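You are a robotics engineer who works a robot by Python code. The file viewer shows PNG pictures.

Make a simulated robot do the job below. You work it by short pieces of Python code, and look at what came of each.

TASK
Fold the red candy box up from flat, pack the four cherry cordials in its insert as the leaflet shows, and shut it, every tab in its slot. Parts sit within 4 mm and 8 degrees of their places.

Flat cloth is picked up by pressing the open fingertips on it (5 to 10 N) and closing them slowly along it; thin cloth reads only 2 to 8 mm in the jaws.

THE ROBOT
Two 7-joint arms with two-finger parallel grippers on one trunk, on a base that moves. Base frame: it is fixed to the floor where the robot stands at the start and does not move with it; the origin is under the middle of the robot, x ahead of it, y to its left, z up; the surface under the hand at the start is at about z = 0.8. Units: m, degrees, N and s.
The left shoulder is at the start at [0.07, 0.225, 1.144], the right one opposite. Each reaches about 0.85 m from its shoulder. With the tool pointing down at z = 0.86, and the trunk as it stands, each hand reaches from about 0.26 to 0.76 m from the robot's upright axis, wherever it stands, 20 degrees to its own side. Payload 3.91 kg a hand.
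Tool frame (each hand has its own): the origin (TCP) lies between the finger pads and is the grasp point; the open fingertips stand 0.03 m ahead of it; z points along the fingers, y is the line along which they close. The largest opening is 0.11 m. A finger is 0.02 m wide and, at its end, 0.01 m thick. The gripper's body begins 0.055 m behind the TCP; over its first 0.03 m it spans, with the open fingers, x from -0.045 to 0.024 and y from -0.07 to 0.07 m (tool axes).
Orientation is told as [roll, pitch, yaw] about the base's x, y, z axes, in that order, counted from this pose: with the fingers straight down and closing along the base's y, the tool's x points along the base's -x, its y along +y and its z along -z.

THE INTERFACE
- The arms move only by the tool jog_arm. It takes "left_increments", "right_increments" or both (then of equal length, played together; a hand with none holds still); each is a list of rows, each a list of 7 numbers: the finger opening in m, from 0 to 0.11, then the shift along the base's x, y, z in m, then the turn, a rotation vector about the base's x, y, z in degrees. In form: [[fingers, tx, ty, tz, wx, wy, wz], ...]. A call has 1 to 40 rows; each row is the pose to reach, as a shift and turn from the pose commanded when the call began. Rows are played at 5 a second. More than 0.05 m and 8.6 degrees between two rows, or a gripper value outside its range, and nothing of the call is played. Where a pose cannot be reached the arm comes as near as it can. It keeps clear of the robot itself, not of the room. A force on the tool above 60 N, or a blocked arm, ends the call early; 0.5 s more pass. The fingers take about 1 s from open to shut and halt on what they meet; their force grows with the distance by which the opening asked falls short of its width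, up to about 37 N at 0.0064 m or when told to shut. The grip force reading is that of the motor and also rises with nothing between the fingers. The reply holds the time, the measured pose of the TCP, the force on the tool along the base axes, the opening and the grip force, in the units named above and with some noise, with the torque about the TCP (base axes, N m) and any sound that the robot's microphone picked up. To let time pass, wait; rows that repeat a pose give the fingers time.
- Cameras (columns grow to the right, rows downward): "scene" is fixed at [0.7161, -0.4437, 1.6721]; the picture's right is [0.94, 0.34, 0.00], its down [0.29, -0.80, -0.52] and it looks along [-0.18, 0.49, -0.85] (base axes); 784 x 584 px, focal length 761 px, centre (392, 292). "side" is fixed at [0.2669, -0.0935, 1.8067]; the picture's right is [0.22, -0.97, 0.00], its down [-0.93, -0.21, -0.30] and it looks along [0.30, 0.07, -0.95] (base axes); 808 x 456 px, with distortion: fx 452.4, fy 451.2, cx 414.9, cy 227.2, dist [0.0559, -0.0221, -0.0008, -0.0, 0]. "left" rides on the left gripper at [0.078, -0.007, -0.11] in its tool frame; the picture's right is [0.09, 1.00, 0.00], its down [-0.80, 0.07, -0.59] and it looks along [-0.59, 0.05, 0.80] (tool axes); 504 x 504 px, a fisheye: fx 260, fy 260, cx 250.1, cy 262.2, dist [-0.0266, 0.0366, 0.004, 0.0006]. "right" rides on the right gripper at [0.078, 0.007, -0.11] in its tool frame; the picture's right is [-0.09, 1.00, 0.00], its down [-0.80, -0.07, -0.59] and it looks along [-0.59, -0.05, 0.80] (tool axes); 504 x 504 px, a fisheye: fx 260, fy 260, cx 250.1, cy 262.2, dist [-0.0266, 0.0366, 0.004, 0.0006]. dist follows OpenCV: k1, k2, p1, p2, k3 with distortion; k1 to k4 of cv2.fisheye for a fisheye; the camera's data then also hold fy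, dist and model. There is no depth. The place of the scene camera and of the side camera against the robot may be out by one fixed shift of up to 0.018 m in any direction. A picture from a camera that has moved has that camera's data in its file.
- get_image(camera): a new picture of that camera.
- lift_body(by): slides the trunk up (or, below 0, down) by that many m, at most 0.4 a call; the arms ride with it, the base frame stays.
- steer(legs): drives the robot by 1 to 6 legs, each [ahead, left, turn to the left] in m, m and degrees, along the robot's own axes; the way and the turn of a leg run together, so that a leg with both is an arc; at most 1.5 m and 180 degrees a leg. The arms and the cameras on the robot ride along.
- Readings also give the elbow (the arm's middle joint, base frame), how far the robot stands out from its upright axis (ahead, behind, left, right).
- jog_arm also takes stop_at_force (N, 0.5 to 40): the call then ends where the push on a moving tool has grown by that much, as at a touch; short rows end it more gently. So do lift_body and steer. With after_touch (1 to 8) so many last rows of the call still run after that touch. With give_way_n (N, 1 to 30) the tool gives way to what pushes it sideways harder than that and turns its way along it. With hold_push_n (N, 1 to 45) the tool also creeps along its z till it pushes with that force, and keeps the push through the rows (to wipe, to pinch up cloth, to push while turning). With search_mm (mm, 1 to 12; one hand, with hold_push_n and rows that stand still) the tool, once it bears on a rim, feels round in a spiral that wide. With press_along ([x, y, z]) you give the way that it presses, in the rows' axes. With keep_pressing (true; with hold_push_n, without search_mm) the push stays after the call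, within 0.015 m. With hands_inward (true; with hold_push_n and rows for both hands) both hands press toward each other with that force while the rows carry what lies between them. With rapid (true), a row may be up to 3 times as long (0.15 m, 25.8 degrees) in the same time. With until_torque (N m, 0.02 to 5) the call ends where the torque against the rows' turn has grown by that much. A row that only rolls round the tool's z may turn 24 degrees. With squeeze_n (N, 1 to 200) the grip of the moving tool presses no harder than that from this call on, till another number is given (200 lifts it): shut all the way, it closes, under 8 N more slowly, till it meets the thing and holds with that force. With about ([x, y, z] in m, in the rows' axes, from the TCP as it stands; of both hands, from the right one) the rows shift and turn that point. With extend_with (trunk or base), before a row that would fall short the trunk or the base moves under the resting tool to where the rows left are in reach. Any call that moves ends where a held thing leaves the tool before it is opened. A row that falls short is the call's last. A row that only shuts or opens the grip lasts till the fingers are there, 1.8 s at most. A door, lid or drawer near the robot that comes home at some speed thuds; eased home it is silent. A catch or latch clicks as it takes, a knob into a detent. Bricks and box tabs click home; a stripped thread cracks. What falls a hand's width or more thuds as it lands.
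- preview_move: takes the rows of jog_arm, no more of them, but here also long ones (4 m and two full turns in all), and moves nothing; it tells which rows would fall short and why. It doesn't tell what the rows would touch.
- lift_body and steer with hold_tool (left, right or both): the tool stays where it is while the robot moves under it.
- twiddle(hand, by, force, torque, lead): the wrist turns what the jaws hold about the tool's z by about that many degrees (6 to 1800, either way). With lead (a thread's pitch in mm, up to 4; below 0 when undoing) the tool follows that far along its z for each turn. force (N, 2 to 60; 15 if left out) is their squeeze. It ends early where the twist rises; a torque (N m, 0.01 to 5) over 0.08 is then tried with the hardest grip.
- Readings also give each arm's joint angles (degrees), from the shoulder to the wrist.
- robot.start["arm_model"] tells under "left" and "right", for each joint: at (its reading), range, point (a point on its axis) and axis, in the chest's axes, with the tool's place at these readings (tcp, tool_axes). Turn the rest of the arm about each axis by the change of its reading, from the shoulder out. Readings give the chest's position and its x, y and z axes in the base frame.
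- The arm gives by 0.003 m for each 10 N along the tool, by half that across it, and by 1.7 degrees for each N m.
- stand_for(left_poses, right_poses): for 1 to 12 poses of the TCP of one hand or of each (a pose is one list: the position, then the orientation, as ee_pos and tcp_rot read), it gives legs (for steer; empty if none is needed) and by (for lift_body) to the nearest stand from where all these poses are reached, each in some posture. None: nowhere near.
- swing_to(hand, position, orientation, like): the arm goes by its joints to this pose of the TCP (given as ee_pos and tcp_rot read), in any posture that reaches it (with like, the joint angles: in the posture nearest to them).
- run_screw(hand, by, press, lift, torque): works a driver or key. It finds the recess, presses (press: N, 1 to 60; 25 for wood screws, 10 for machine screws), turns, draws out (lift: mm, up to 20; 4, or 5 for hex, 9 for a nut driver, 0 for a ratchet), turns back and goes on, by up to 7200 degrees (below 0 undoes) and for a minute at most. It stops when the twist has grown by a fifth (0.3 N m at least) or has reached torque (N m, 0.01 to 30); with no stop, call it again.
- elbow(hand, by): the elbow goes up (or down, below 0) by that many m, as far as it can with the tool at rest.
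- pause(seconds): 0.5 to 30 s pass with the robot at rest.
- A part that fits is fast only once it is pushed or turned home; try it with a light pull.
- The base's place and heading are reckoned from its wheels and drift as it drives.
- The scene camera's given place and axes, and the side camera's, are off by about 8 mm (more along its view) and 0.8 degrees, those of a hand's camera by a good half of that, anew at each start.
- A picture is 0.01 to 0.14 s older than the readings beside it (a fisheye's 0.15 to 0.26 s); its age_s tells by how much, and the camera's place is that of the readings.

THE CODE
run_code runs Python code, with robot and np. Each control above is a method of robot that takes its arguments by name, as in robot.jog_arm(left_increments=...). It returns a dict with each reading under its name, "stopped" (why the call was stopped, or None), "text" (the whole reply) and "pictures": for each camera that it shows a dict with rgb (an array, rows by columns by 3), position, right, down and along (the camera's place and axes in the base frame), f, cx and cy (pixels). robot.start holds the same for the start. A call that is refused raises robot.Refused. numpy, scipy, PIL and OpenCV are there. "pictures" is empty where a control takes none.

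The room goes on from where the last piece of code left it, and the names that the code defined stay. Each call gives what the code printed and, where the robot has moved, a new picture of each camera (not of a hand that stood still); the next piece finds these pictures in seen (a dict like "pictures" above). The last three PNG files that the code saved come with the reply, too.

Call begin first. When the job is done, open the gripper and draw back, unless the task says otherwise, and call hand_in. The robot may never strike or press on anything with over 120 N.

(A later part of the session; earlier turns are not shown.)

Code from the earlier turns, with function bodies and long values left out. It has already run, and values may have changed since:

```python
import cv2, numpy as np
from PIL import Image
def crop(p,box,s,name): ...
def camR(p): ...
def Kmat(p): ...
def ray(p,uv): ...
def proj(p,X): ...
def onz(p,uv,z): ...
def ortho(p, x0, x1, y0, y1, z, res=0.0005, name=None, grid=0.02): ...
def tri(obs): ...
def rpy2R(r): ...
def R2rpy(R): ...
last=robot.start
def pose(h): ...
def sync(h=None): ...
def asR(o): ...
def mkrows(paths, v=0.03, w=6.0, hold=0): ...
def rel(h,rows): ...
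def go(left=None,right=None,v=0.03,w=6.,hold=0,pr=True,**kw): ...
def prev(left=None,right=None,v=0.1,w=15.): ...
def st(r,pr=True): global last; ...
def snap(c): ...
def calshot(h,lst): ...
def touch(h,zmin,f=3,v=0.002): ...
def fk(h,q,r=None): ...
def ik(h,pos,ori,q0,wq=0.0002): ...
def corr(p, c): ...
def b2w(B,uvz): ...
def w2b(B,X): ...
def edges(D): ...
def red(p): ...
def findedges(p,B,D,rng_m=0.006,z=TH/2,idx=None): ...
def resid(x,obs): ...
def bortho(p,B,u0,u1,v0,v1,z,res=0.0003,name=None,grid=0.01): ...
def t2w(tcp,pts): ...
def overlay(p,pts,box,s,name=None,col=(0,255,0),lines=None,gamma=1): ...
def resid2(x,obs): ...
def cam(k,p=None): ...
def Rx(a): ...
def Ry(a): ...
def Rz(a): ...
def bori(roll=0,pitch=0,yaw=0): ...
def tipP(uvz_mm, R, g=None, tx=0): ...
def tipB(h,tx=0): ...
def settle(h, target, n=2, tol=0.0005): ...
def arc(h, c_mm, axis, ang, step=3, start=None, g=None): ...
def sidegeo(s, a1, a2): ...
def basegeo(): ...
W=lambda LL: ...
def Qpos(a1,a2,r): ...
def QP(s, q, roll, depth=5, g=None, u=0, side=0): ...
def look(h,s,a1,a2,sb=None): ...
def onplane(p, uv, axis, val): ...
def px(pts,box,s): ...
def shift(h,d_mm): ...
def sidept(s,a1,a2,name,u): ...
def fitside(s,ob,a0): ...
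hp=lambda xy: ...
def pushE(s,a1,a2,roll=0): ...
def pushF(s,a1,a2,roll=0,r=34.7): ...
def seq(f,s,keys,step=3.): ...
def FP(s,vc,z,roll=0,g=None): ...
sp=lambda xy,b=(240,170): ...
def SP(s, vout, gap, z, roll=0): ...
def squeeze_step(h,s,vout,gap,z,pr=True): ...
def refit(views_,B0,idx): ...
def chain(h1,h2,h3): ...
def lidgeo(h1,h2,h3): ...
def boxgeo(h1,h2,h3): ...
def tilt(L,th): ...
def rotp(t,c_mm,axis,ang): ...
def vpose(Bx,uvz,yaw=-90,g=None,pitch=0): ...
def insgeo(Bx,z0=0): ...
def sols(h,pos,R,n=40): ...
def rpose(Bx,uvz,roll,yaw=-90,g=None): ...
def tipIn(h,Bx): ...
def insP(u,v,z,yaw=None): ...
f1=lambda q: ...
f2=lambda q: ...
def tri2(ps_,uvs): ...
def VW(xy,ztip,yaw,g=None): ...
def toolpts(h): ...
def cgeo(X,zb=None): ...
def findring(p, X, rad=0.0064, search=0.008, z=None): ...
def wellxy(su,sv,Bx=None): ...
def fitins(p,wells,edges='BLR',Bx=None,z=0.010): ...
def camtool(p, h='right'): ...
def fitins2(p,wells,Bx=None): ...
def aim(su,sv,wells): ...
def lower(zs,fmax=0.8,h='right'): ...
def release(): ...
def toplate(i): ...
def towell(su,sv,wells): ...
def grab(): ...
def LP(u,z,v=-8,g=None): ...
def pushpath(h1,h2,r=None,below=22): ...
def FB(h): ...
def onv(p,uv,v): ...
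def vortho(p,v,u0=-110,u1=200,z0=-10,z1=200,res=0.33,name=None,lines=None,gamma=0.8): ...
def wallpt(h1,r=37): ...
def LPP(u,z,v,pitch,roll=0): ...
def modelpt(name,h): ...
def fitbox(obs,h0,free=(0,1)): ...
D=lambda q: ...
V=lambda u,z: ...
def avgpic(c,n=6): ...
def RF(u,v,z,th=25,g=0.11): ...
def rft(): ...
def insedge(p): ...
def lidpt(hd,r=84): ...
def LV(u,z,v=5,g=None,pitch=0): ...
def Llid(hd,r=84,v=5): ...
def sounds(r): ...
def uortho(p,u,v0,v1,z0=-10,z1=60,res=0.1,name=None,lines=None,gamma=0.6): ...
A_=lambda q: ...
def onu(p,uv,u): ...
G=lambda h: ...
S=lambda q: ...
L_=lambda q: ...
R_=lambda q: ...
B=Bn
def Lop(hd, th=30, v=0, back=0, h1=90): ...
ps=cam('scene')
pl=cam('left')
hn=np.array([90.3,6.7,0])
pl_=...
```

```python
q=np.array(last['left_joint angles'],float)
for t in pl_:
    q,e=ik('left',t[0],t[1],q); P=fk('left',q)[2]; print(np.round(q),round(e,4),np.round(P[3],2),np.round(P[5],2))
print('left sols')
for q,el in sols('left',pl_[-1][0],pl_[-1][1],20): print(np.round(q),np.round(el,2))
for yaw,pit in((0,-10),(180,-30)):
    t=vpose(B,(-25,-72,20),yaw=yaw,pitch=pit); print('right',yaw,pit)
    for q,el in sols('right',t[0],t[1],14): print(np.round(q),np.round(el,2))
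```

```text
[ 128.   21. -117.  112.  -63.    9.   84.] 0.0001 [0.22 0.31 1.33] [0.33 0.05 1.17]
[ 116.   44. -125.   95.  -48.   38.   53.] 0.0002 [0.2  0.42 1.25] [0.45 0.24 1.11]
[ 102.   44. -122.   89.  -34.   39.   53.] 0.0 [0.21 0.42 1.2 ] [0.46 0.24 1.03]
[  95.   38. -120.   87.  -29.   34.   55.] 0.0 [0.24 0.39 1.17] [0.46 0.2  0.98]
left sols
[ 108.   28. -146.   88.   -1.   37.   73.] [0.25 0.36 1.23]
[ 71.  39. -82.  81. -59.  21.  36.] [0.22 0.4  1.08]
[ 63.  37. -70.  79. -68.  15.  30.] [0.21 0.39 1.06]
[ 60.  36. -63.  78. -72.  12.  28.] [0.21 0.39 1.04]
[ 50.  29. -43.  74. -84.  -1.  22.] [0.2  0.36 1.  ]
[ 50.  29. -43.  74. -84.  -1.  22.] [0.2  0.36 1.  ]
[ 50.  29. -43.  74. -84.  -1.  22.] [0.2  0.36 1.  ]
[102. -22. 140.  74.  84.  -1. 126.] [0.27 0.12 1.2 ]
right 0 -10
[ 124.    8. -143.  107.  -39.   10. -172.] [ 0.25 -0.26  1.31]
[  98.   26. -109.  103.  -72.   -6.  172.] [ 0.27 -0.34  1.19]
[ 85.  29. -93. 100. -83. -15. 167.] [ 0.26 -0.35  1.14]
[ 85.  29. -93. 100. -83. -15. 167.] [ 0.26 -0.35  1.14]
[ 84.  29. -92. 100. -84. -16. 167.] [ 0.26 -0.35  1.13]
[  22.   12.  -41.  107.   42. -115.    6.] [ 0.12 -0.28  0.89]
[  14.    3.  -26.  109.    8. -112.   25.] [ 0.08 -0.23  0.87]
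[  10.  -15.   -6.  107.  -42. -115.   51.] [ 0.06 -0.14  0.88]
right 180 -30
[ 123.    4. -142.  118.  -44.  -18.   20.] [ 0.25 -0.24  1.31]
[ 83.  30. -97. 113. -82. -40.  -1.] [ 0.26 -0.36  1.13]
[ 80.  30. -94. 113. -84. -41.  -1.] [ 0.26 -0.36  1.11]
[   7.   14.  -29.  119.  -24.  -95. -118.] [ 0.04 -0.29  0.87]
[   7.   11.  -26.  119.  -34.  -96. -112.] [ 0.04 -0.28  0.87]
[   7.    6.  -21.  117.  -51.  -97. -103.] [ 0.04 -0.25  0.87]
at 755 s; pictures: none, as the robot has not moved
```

```python
r=go(right=[(None,None,0.11)],hold=5,squeeze_n=200)
r=go(right=[QP(-1,[82,32],-42,0,u=1.5),QP(-1,[112,66],-42,0,u=1.5)],v=0.008,stop_at_force=6)
r=go(right=[QP(-1,[135,100],-35,0,u=-15)],v=0.015)
ps=cam('scene'); pl=cam('left'); prr=cam('right')
overlay(ps,None,(200,150,400,400),3.6,'a.png',lines=G(hn))
overlay(pl,None,(110,80,290,280),4,'b.png',lines=G(hn),gamma=0.8)
```

```text
L [ 0.3984 -0.0143  0.9821] [ 30.1   0.3 -96. ] F [ 0.2  0.1 -0.2] T [0.02 0.   0.01] w 0.0 g 27.2 q [ 127   10 -115  112  -63   -3   95] el [0.23 0.26 1.33]
R [ 0.4264 -0.1044  0.8367] [  0.2 -41.8  84.1] F [0.2 0.1 0.9] T [0.01 0.01 0.03] w 0.1099 g 0.1 q [  89   51 -112   99  -33   21   58] el [ 0.19 -0.45  1.15]
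t 756.3 stopped None ["right joints allow a turn about the tool's z of: [120.0, -240.0]"]
L [ 0.3982 -0.0145  0.9821] [ 30.1   0.3 -96. ] F [-0.5  0.9 -0.4] T [0.   0.   0.01] w 0.0 g 28.1 q [ 127   10 -115  112  -63   -3   95] el [0.23 0.26 1.33]
R [ 0.4212 -0.1477  0.8891] [  0.1 -41.9  84. ] F [0.  0.6 0.6] T [0.01 0.01 0.  ] w 0.1099 g 0.0 q [  96   59 -110  103  -41   26   56] el [ 0.16 -0.48  1.17]
t 759.4 stopped None ["right joints allow a turn about the tool's z of: [120.0, -240.0]"]
L [ 0.3982 -0.0138  0.9821] [ 30.1   0.2 -96. ] F [-0.3  0.6  0.5] T [-0.01 -0.02 -0.01] w 0.0 g 27.1 q [ 127   10 -115  112  -62   -4   95] el [0.24 0.25 1.33]
R [ 0.3999 -0.1655  0.9244] [ -0.1 -35.   84. ] F [-1.2 -0.2  0.8] T [-0.05  0.04  0.02] w 0.1099 g 0.0 q [ 104   62 -110  109  -51   24   59] el [ 0.14 -0.48  1.2 ]
t 760.5 stopped None ["right joints allow a turn about the tool's z of: [120.0, -240.0]"]
at 760 s; pictures: scene, right, side, a.png, b.png
```

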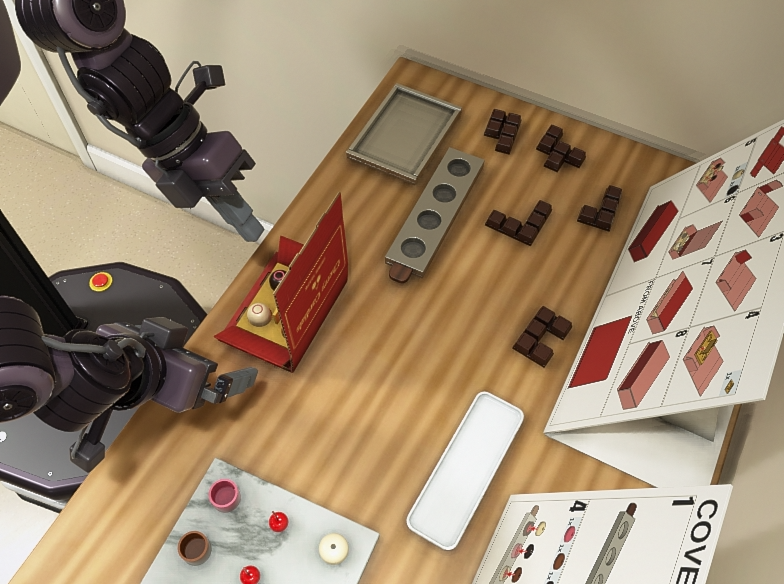

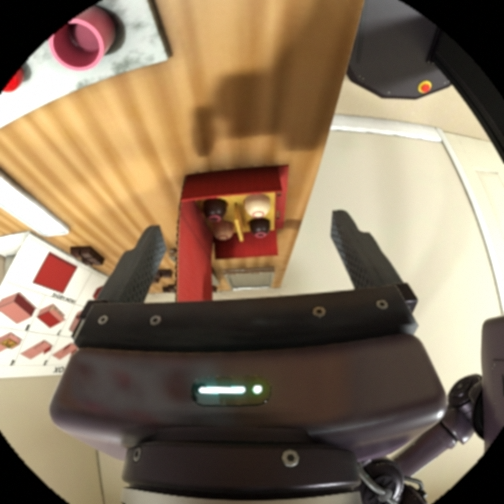

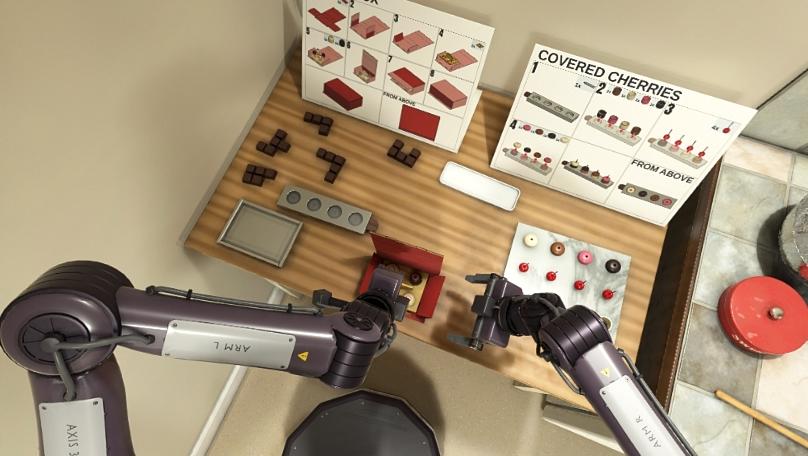

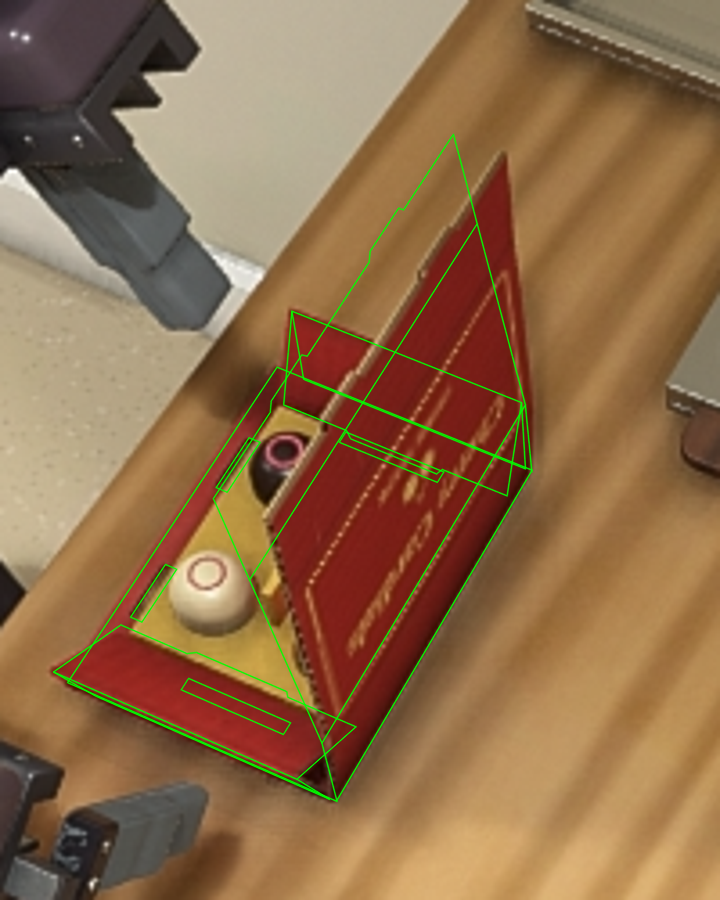

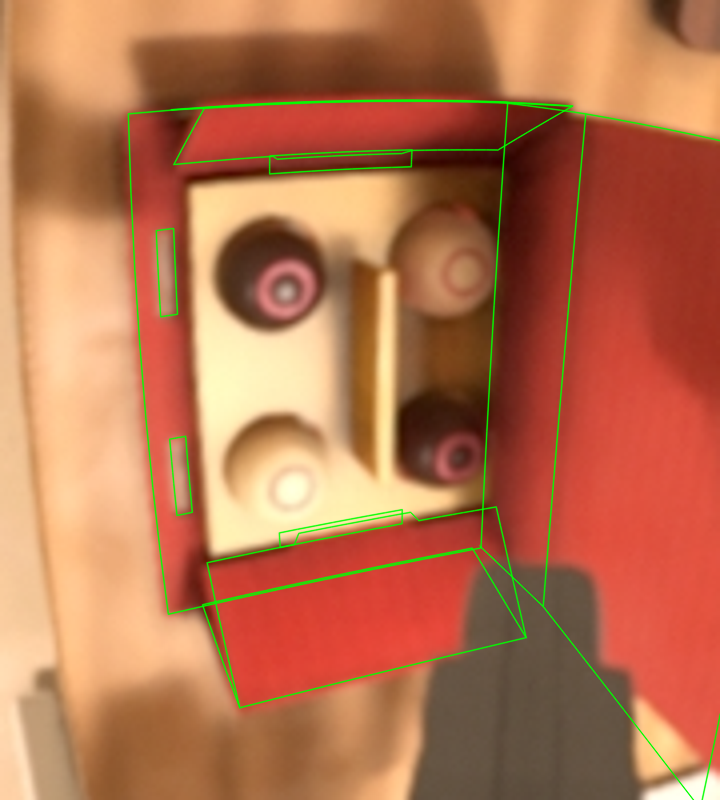

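```python
ps=avgpic('scene',6); pl=avgpic('left',6)
a=overlay(ps,None,(210,305,305,378),9,None,gamma=0.7)
b=overlay(pl,None,(145,195,250,268),8.14,None,gamma=0.7)
Image.fromarray(a).save('a.png'); Image.fromarray(b).save('b.png')
prr=avgpic('right',4)
overlay(prr,None,(165,155,305,275),6,'c.png',gamma=0.7,lines=G((86,4,0)))
```

```text
at 767 s; pictures: scene, side, a.png, b.png, c.png
```

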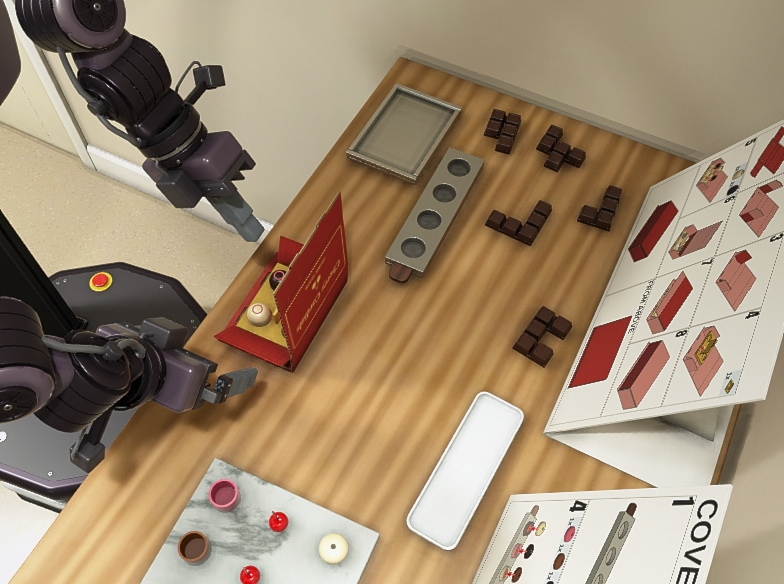

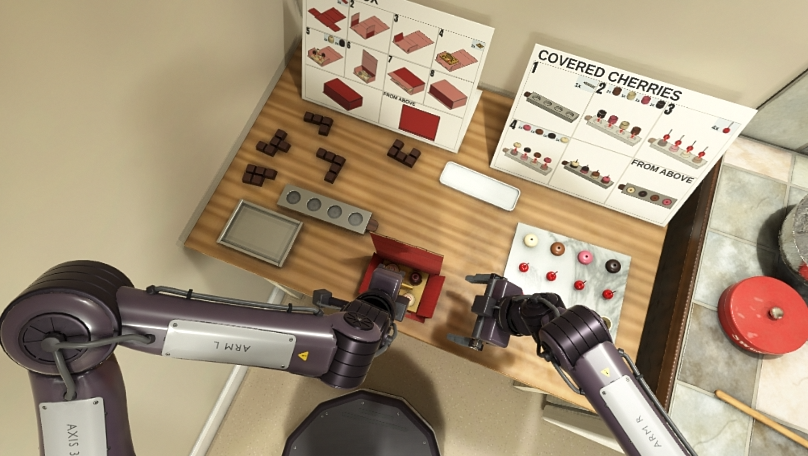

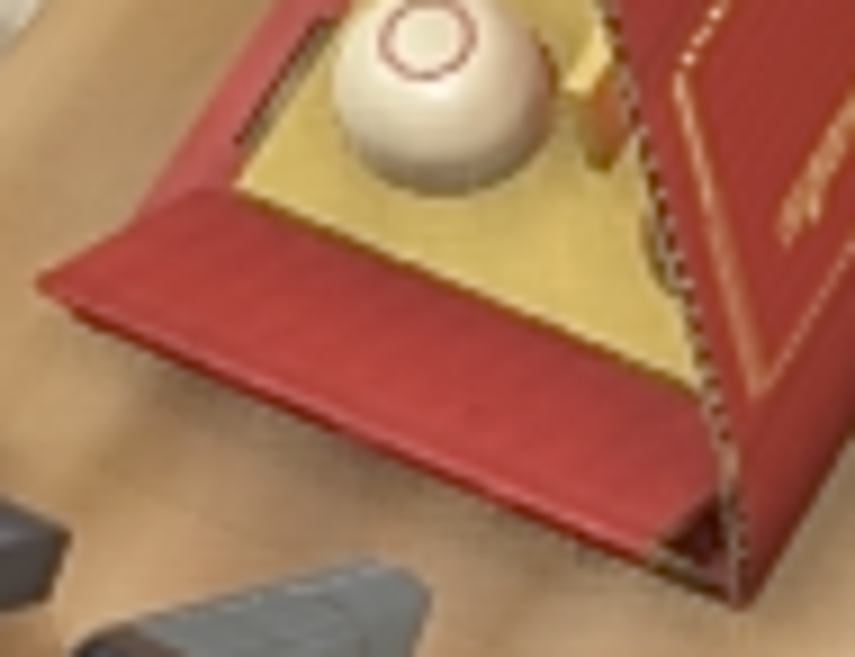

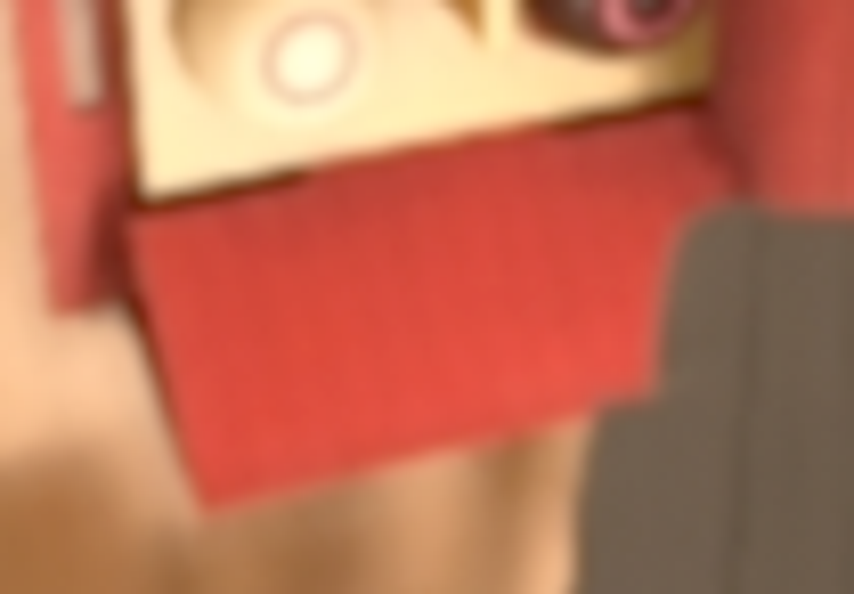

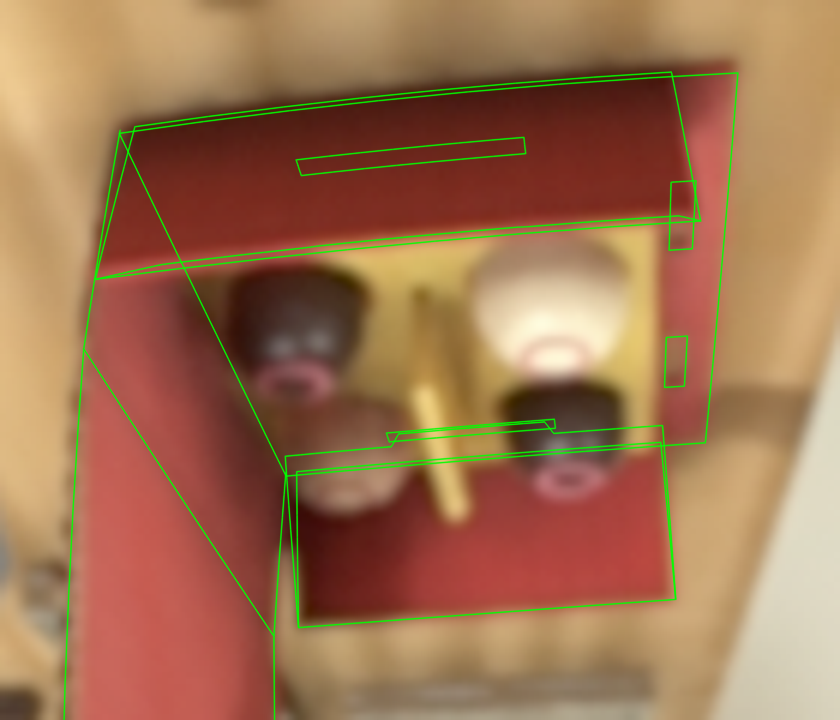

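```python
try: print(insedge(ps))
except Exception as e: print(e)
bortho(pl,B,-0.07,0.06,-0.1,0.09,0.010,res=0.0002,name='a.png')
bortho(ps,B,-0.07,0.06,-0.1,0.09,0.010,res=0.0002,name='b.png')
```

```text
(np.float64(-45.1), np.float64(-50.5))
at 767 s; pictures: a.png, b.png
```

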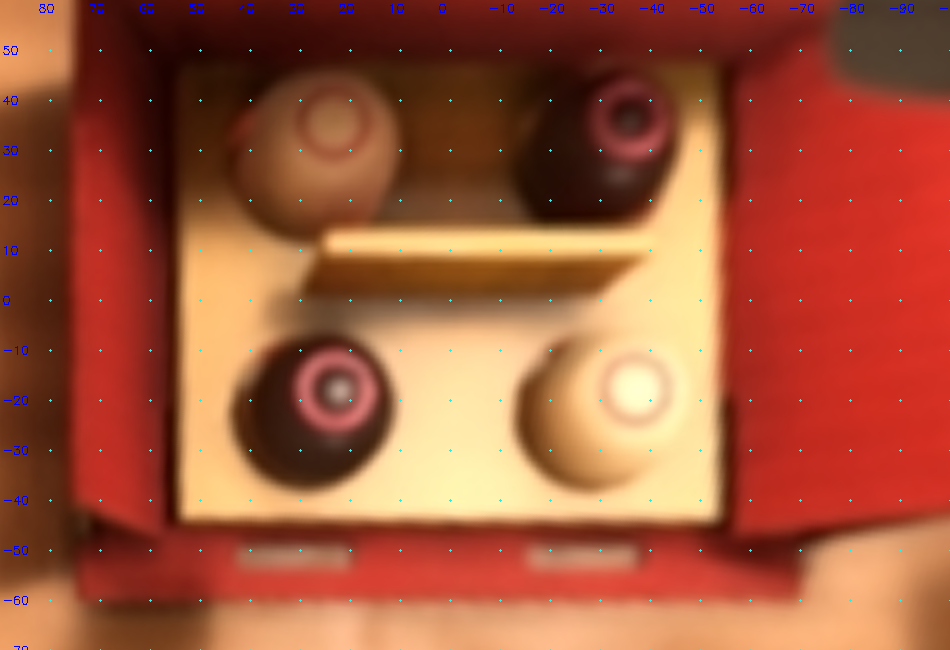

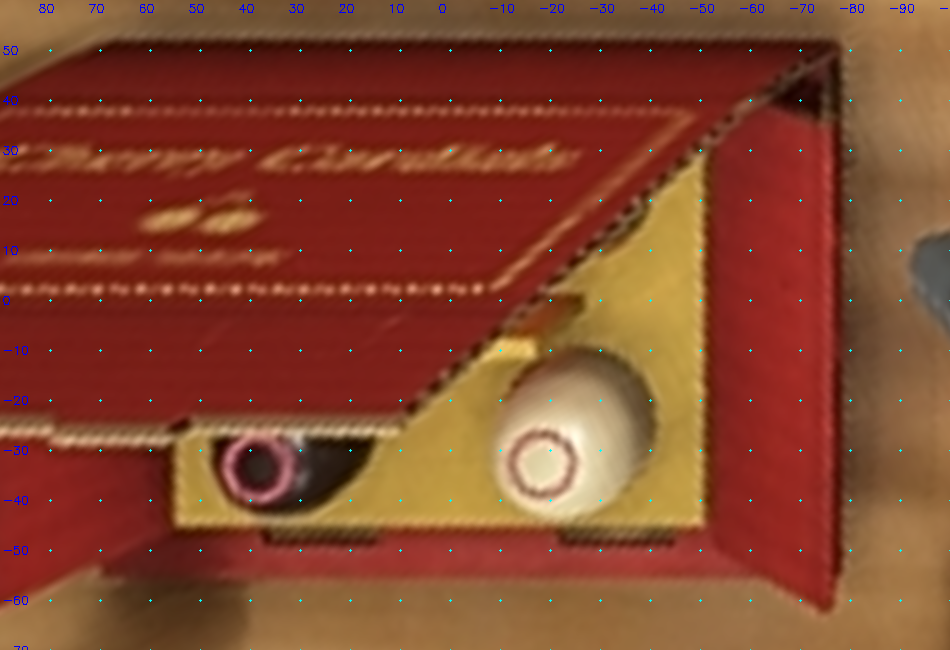

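```python
r=go(left=[LV(-30,160,50,pitch=-20), QP(1,[98,110],-25,0,u=-25)],v=0.02)
r=go(left=[QP(1,[100,70],-40,0,g=0.06,u=-10)],v=0.015,stop_at_force=6)
print(np.round(r['left_elbow'],3))
```

```text
L [0.42   0.0968 0.9406] [  0.2 -24.9 -95.9] F [-0.4 -0.2 -0.4] T [-0.02 -0.02 -0.01] w 0.0 g 26.9 q [ 116   39 -121  101  -49   30   62] el [0.21 0.4  1.26]
R [ 0.4008 -0.1654  0.9246] [ -0.1 -35.   84.1] F [ 0.9 -0.1 -0.4] T [-0.01  0.01  0.  ] w 0.1099 g 0.0 q [ 104   62 -110  109  -51   24   59] el [ 0.14 -0.48  1.19]
t 769.3 stopped None ["left joints allow a turn about the tool's z of: [240.0, -120.0]"]
L [0.4362 0.1033 0.8948] [ -0.3 -39.9 -95.8] F [-0.6  0.  -0.1] T [ 0.    0.01 -0.01] w 0.0602 g 0.1 q [ 105   44 -122   95  -36   36   56] el [0.21 0.42 1.21]
R [ 0.401  -0.1654  0.9246] [ -0.1 -35.   84. ] F [ 0.1 -0.2  0.9] T [ 0.03  0.01 -0.01] w 0.1099 g 0.2 q [ 104   62 -110  109  -51   24   59] el [ 0.14 -0.48  1.19]
t 771.6 stopped None ["left joints allow a turn about the tool's z of: [240.0, -130.0]"]
[0.212 0.424 1.21 ]
at 772 s; pictures: scene, left, side
```

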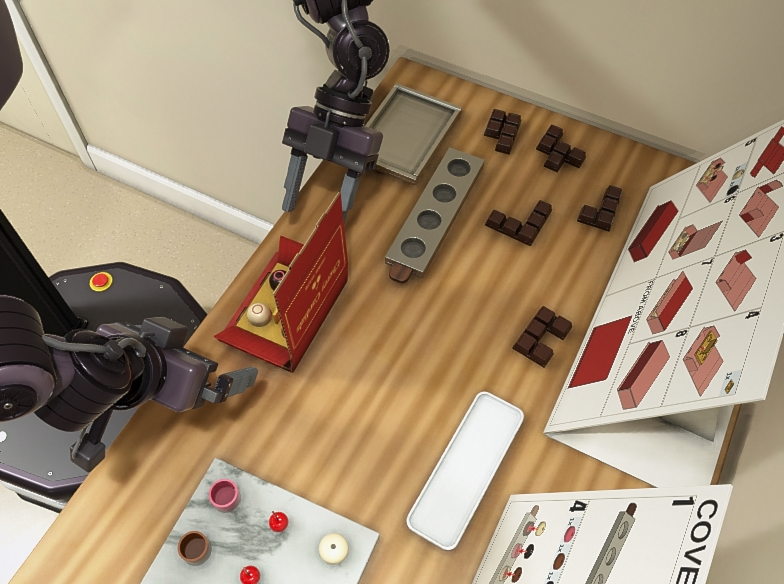

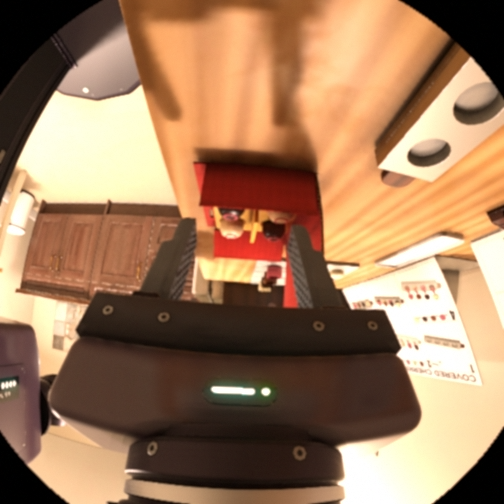

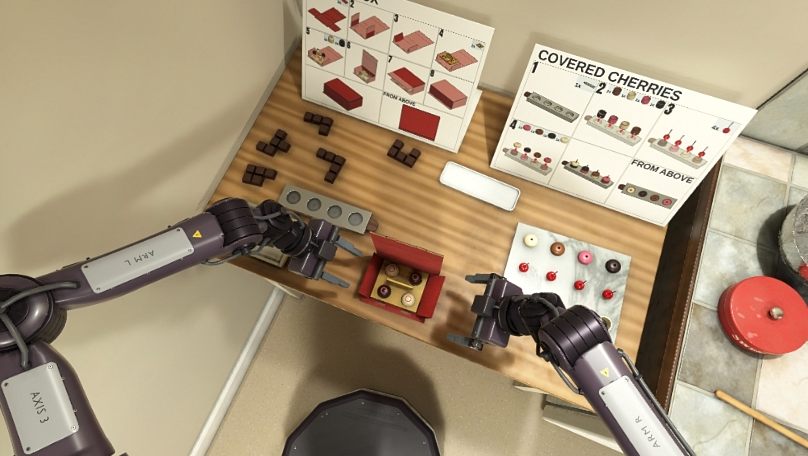

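```python
r=go(left=[QP(1,[92,46],-40,0,g=0.11,u=2.5)],v=0.01,hold=3,stop_at_force=5)
pl=cam('left'); ps=cam('scene')
overlay(pl,None,(120,120,420,340),3,'a.png',lines=G((85,4,0)),gamma=0.8)
overlay(ps,None,(240,130,440,330),4,'b.png',lines=G((85,4,0)))
print(tipB('left'))
```

```text
L [0.4467 0.0947 0.8706] [  0.  -40.1 -96.2] F [-0.1 -0.2  0.1] T [-0.03  0.01  0.  ] w 0.1098 g 0.1 q [ 101   41 -122   90  -33   35   55] el [0.22 0.41 1.19]
R [ 0.4007 -0.1656  0.9247] [ -0.1 -35.   84.1] F [-0.2 -0.1  0.1] T [-0.01 -0.03  0.01] w 0.1099 g 0.0 q [ 104   62 -110  109  -51   24   59] el [ 0.14 -0.48  1.19]
t 773.5 stopped None ["left joints allow a turn about the tool's z of: [240.0, -130.0]"]
[ 1.8 93.3 47.4]
at 773 s; pictures: scene, left, side, a.png, b.png
```

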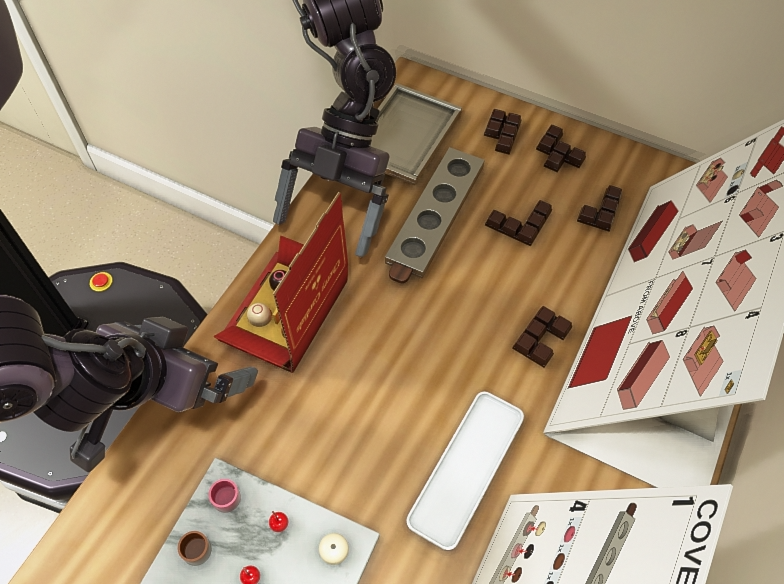

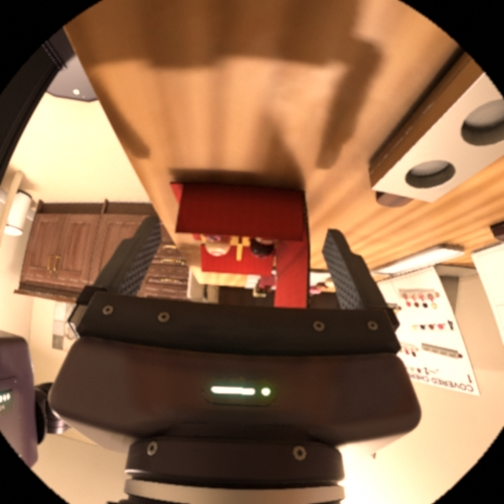

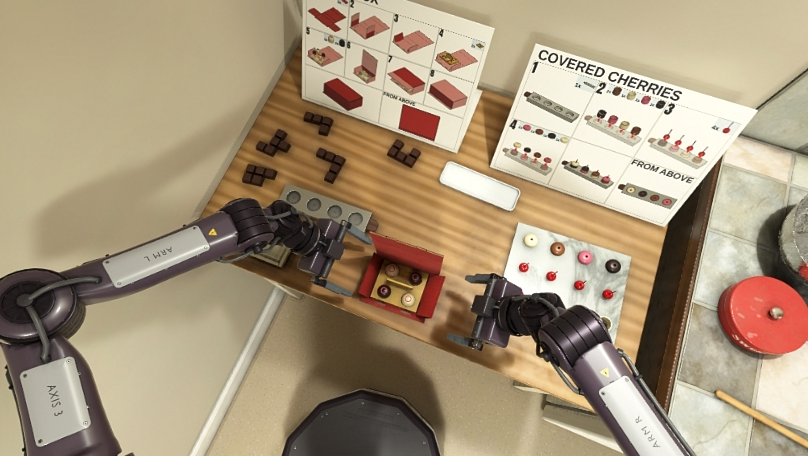

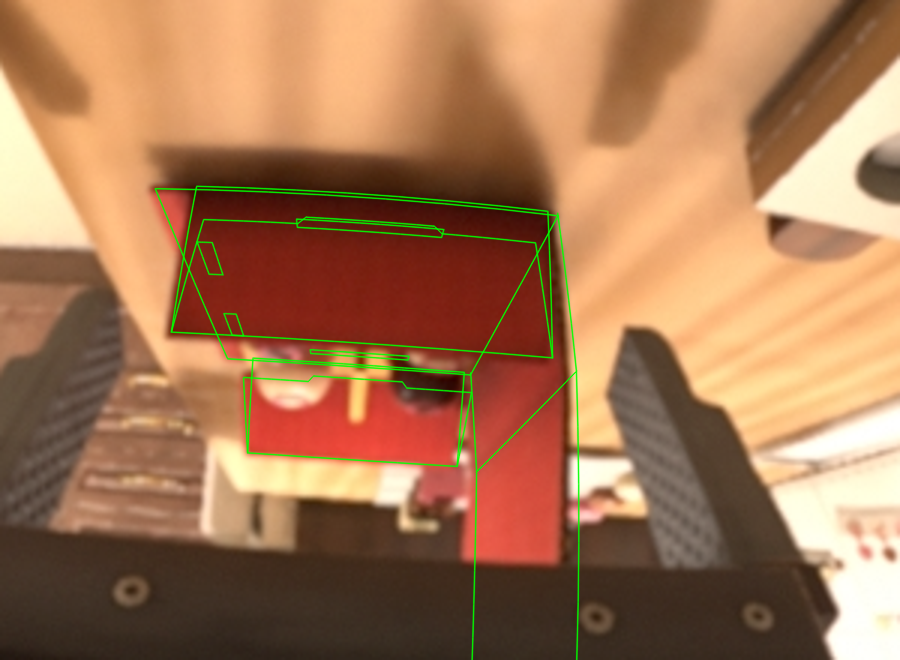

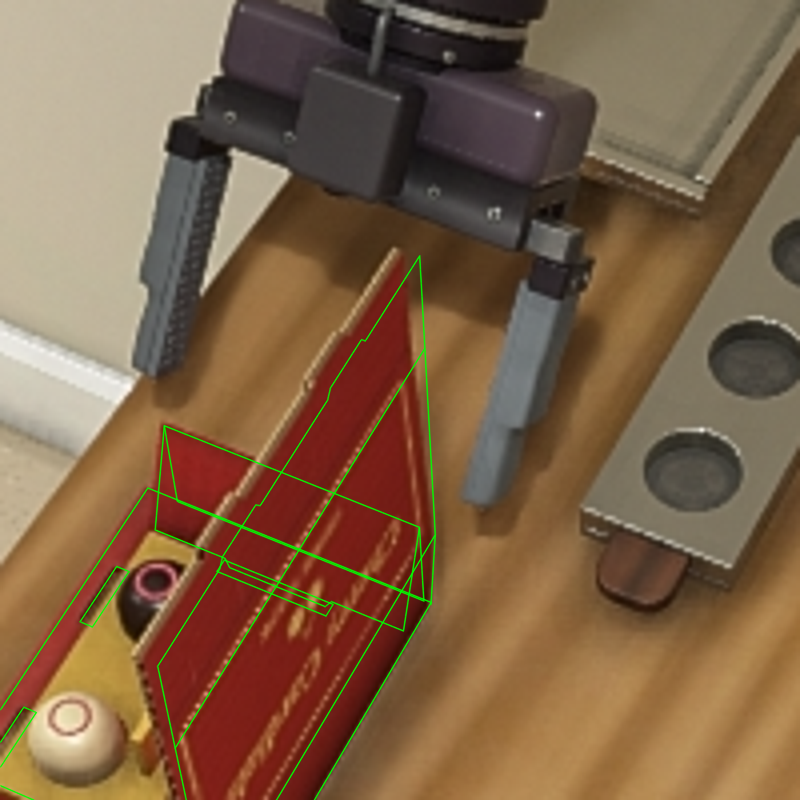

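```python
r=go(left=[QP(1,[68,16],-40,0,u=2.0)],v=0.005,hold=2,stop_at_force=4)
print(tipB('left'),FB('left'))
if not r['stopped']:
    r=go(left=[(None,None,0.102)],hold=3,pr=False); print(FB('left'),r['left_grip_width'])
    r=go(left=[(None,None,0.085)],hold=8,squeeze_n=15); print(FB('left'))
pl=cam('left'); ps=cam('scene')
overlay(pl,None,(120,120,420,340),3,'a.png',lines=G((90.3,6,0)),gamma=0.8)
overlay(ps,None,(200,170,400,390),4,'b.png',lines=G((90.3,6,0)))
```

```text
L [0.4442 0.0704 0.839 ] [  0.  -40.1 -96.2] F [-0.2  0.4 -0.1] T [-0.02  0.01  0.  ] w 0.1098 g 0.1 q [  96   38 -121   88  -31   32   55] el [0.24 0.4  1.18]
R [ 0.4007 -0.1656  0.9246] [ -0.1 -35.   84.1] F [ 0.2  0.1 -0.1] T [ 0.05  0.02 -0.02] w 0.1099 g 0.1 q [ 104   62 -110  109  -51   24   59] el [ 0.14 -0.48  1.19]
t 775.6 stopped None ["left joints allow a turn about the tool's z of: [240.0, -140.0]"]
[ 1.9 68.9 15.8] [-0.3  0.4 -0.1]
[ 0.2 -0.  -0.2] 0.1022
L [0.444  0.0717 0.8411] [  0.4 -40.1 -96.3] F [-0.8  0.1  1.6] T [-0.02 -0.1  -0.04] w 0.0966 g 12.8 q [  96   38 -121   88  -31   32   55] el [0.24 0.4  1.18]
R [ 0.4006 -0.1656  0.9247] [ -0.1 -35.   84.1] F [ 0.1 -0.   0. ] T [0.02 0.01 0.02] w 0.1099 g 0.1 q [ 104   62 -110  109  -51   24   59] el [ 0.14 -0.48  1.19]
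t 779.9 stopped None ["left joints allow a turn about the tool's z of: [240.0, -140.0]"]
[-0.9  0.   1.6]
at 780 s; pictures: scene, left, side, a.png, b.png
```

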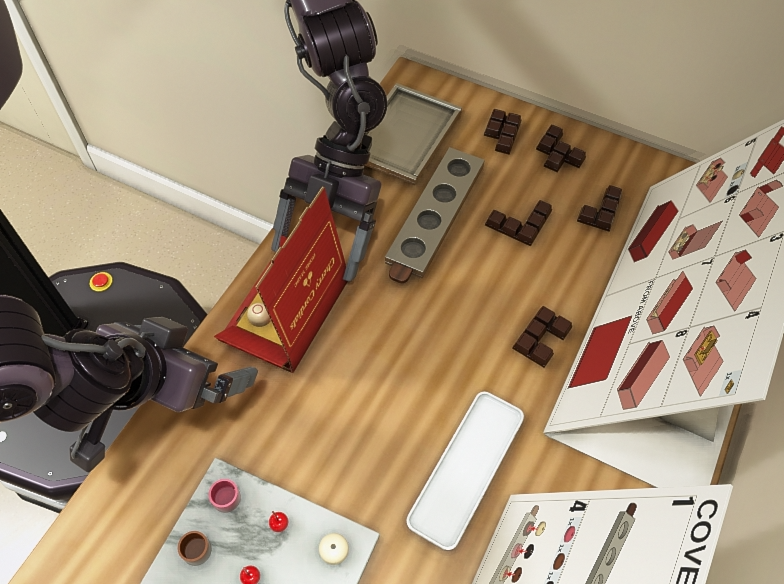

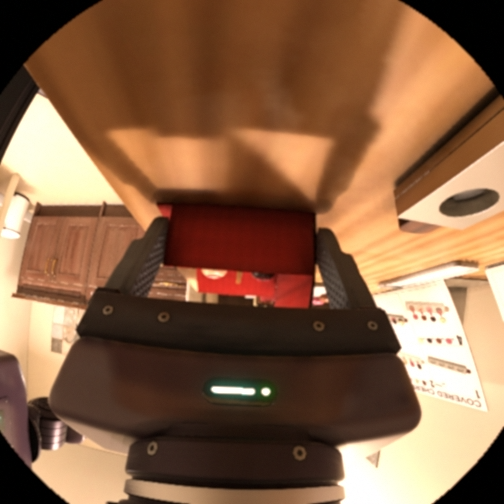

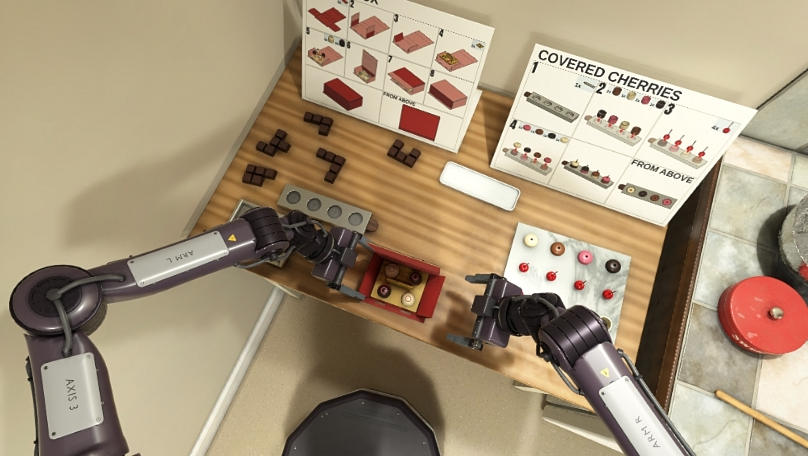

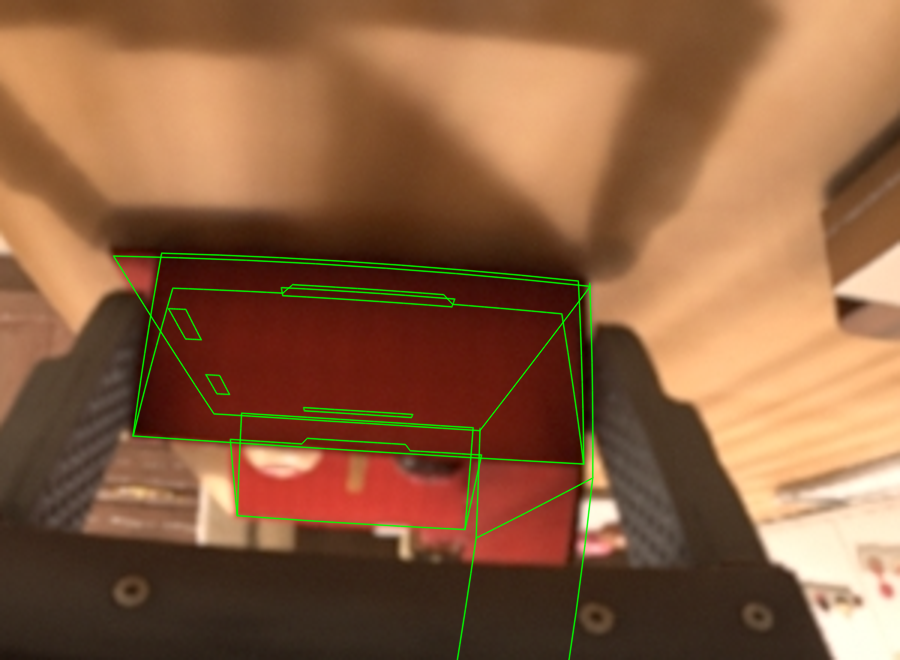

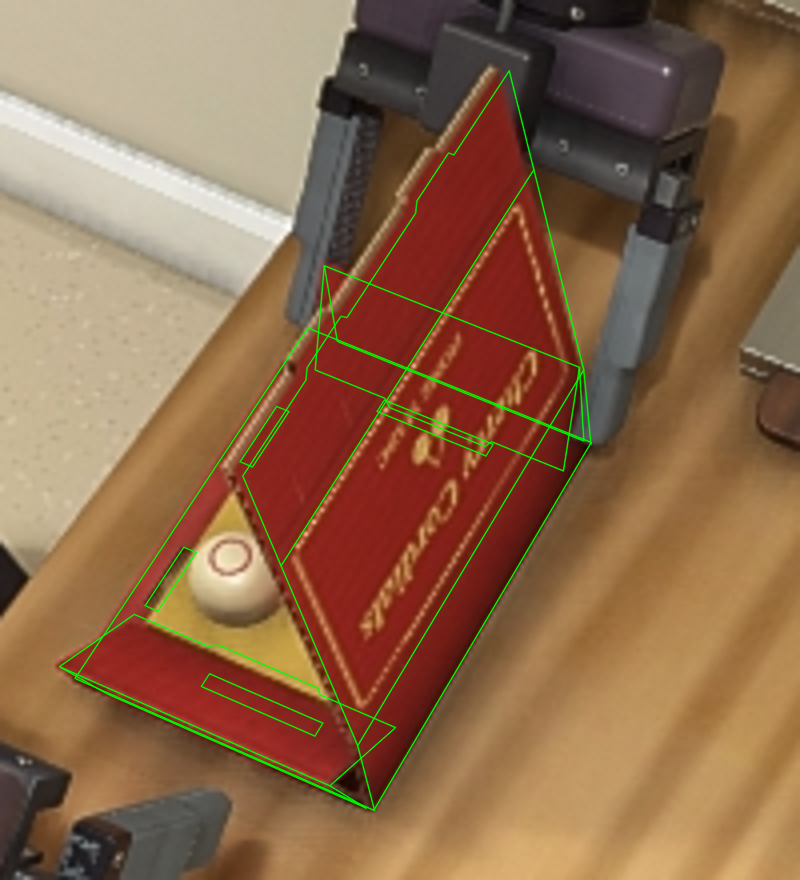

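```python
def RS(vout,gap,z,u=-24,pitch=-25,g=True):
    # right straddle: outer finger's inner face at |v|=vout
    return vpose(B,(u,-(vout-gap/2),z),yaw=180,g=(gap/1000. if g else None),pitch=pitch)
path=[vpose(B,(-45,-140,100),yaw=120,g=0.06,pitch=-15),vpose(B,(-50,-130,95),yaw=180,g=0.034,pitch=-25),RS(92,34,65,u=-35)]
prev(right=path+[RS(92,34,24),RS(76,12,22)])
r=go(right=path,v=0.015,w=7,hold=2)
prr=avgpic('right',3)
G=lambda h,a1=75,a2=153: W(sidegeo(1,88,160)+sidegeo(-1,a1,a2)+basegeo()+lidgeo(*h))
hn=np.array([91,8,0.])
overlay(prr,None,(130,80,380,300),3.6,'a.png',lines=G(hn),gamma=0.7)
print(tipB('right'))
```

```text
every row is in reach
L [0.4443 0.0719 0.8411] [  0.4 -40.3 -96.3] F [-0.  -0.8  3.1] T [-0.06 -0.08 -0.03] w 0.0966 g 13.2 q [  97   37 -122   88  -29   32   56] el [0.24 0.39 1.18]
R [ 0.3769 -0.0855  0.8926] [  0.2  24.9 174.2] F [0.1 0.1 0. ] T [ 0.   -0.02 -0.01] w 0.0341 g 0.1 q [ 114   23 -120  120  -66  -15    9] el [ 0.25 -0.33  1.27]
t 785.4 stopped None ["right joints allow a turn about the tool's z of: [170.0, -190.0]"]
[-35.9 -74.   65.1]
at 786 s; pictures: scene, right, side, a.png
```

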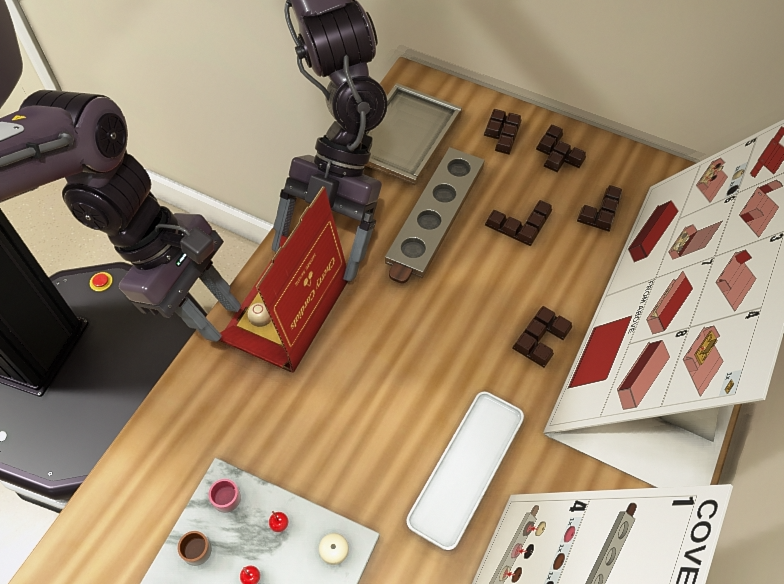

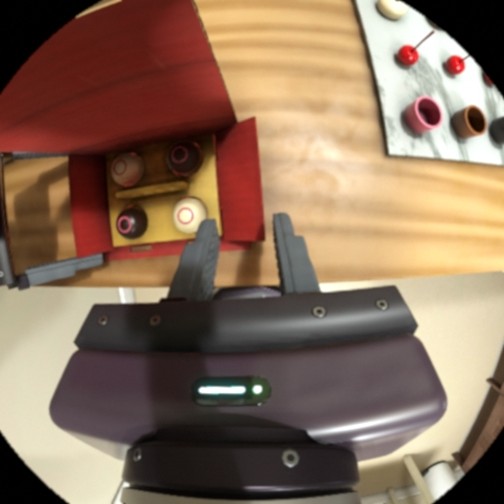

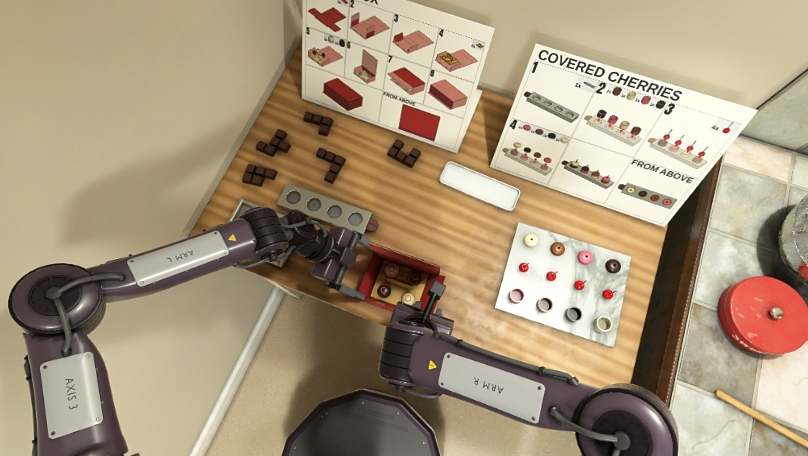

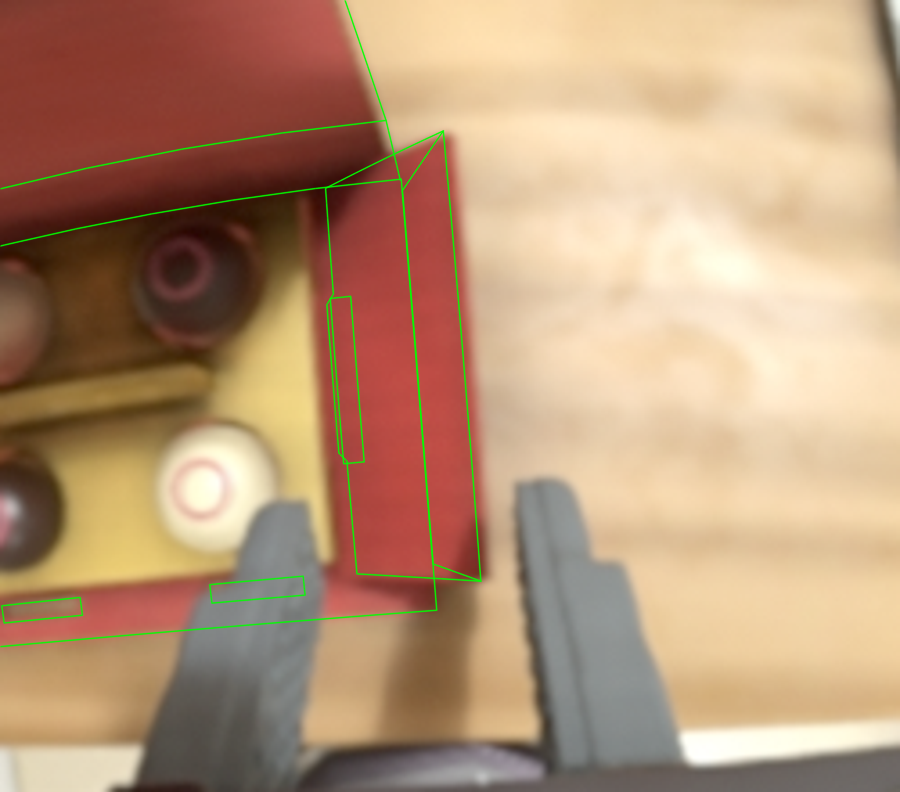

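```python
r=go(right=[RS(91,33,40,u=-26),RS(91,33,23)],v=0.005,hold=3,stop_at_force=3)
prr=avgpic('right',4)
print(tipB('right'),FB('right'),np.round(w2b(B,prr['position'])*1000,1))
bortho(prr,B,-0.06,0.055,-0.105,-0.035,0.008,res=0.00012,name='a.png',grid=0.005)
overlay(prr,None,(170,90,330,300),4.4,'b.png',lines=G(hn,73.5,153),gamma=0.7)
```

```text
L [0.4443 0.072  0.8411] [  0.4 -40.3 -96.3] F [-0.1 -0.9  3.2] T [-0.06 -0.02  0.  ] w 0.0966 g 13.6 q [  97   37 -122   88  -30   32   56] el [0.24 0.39 1.18]
R [ 0.3888 -0.086   0.8489] [  0.2  24.9 174.2] F [-0.5 -0.1 -0. ] T [0.   0.01 0.01] w 0.0341 g 0.1 q [ 108   22 -123  115  -62  -20    6] el [ 0.26 -0.32  1.24]
t 789.2 stopped None ["right joints allow a turn about the tool's z of: [170.0, -190.0]"]
[-24.  -73.2  21.4] [-0.5 -0.1 -0. ] [[-12.8 -82.7 186.4]]
at 791 s; pictures: scene, right, side, a.png, b.png
```

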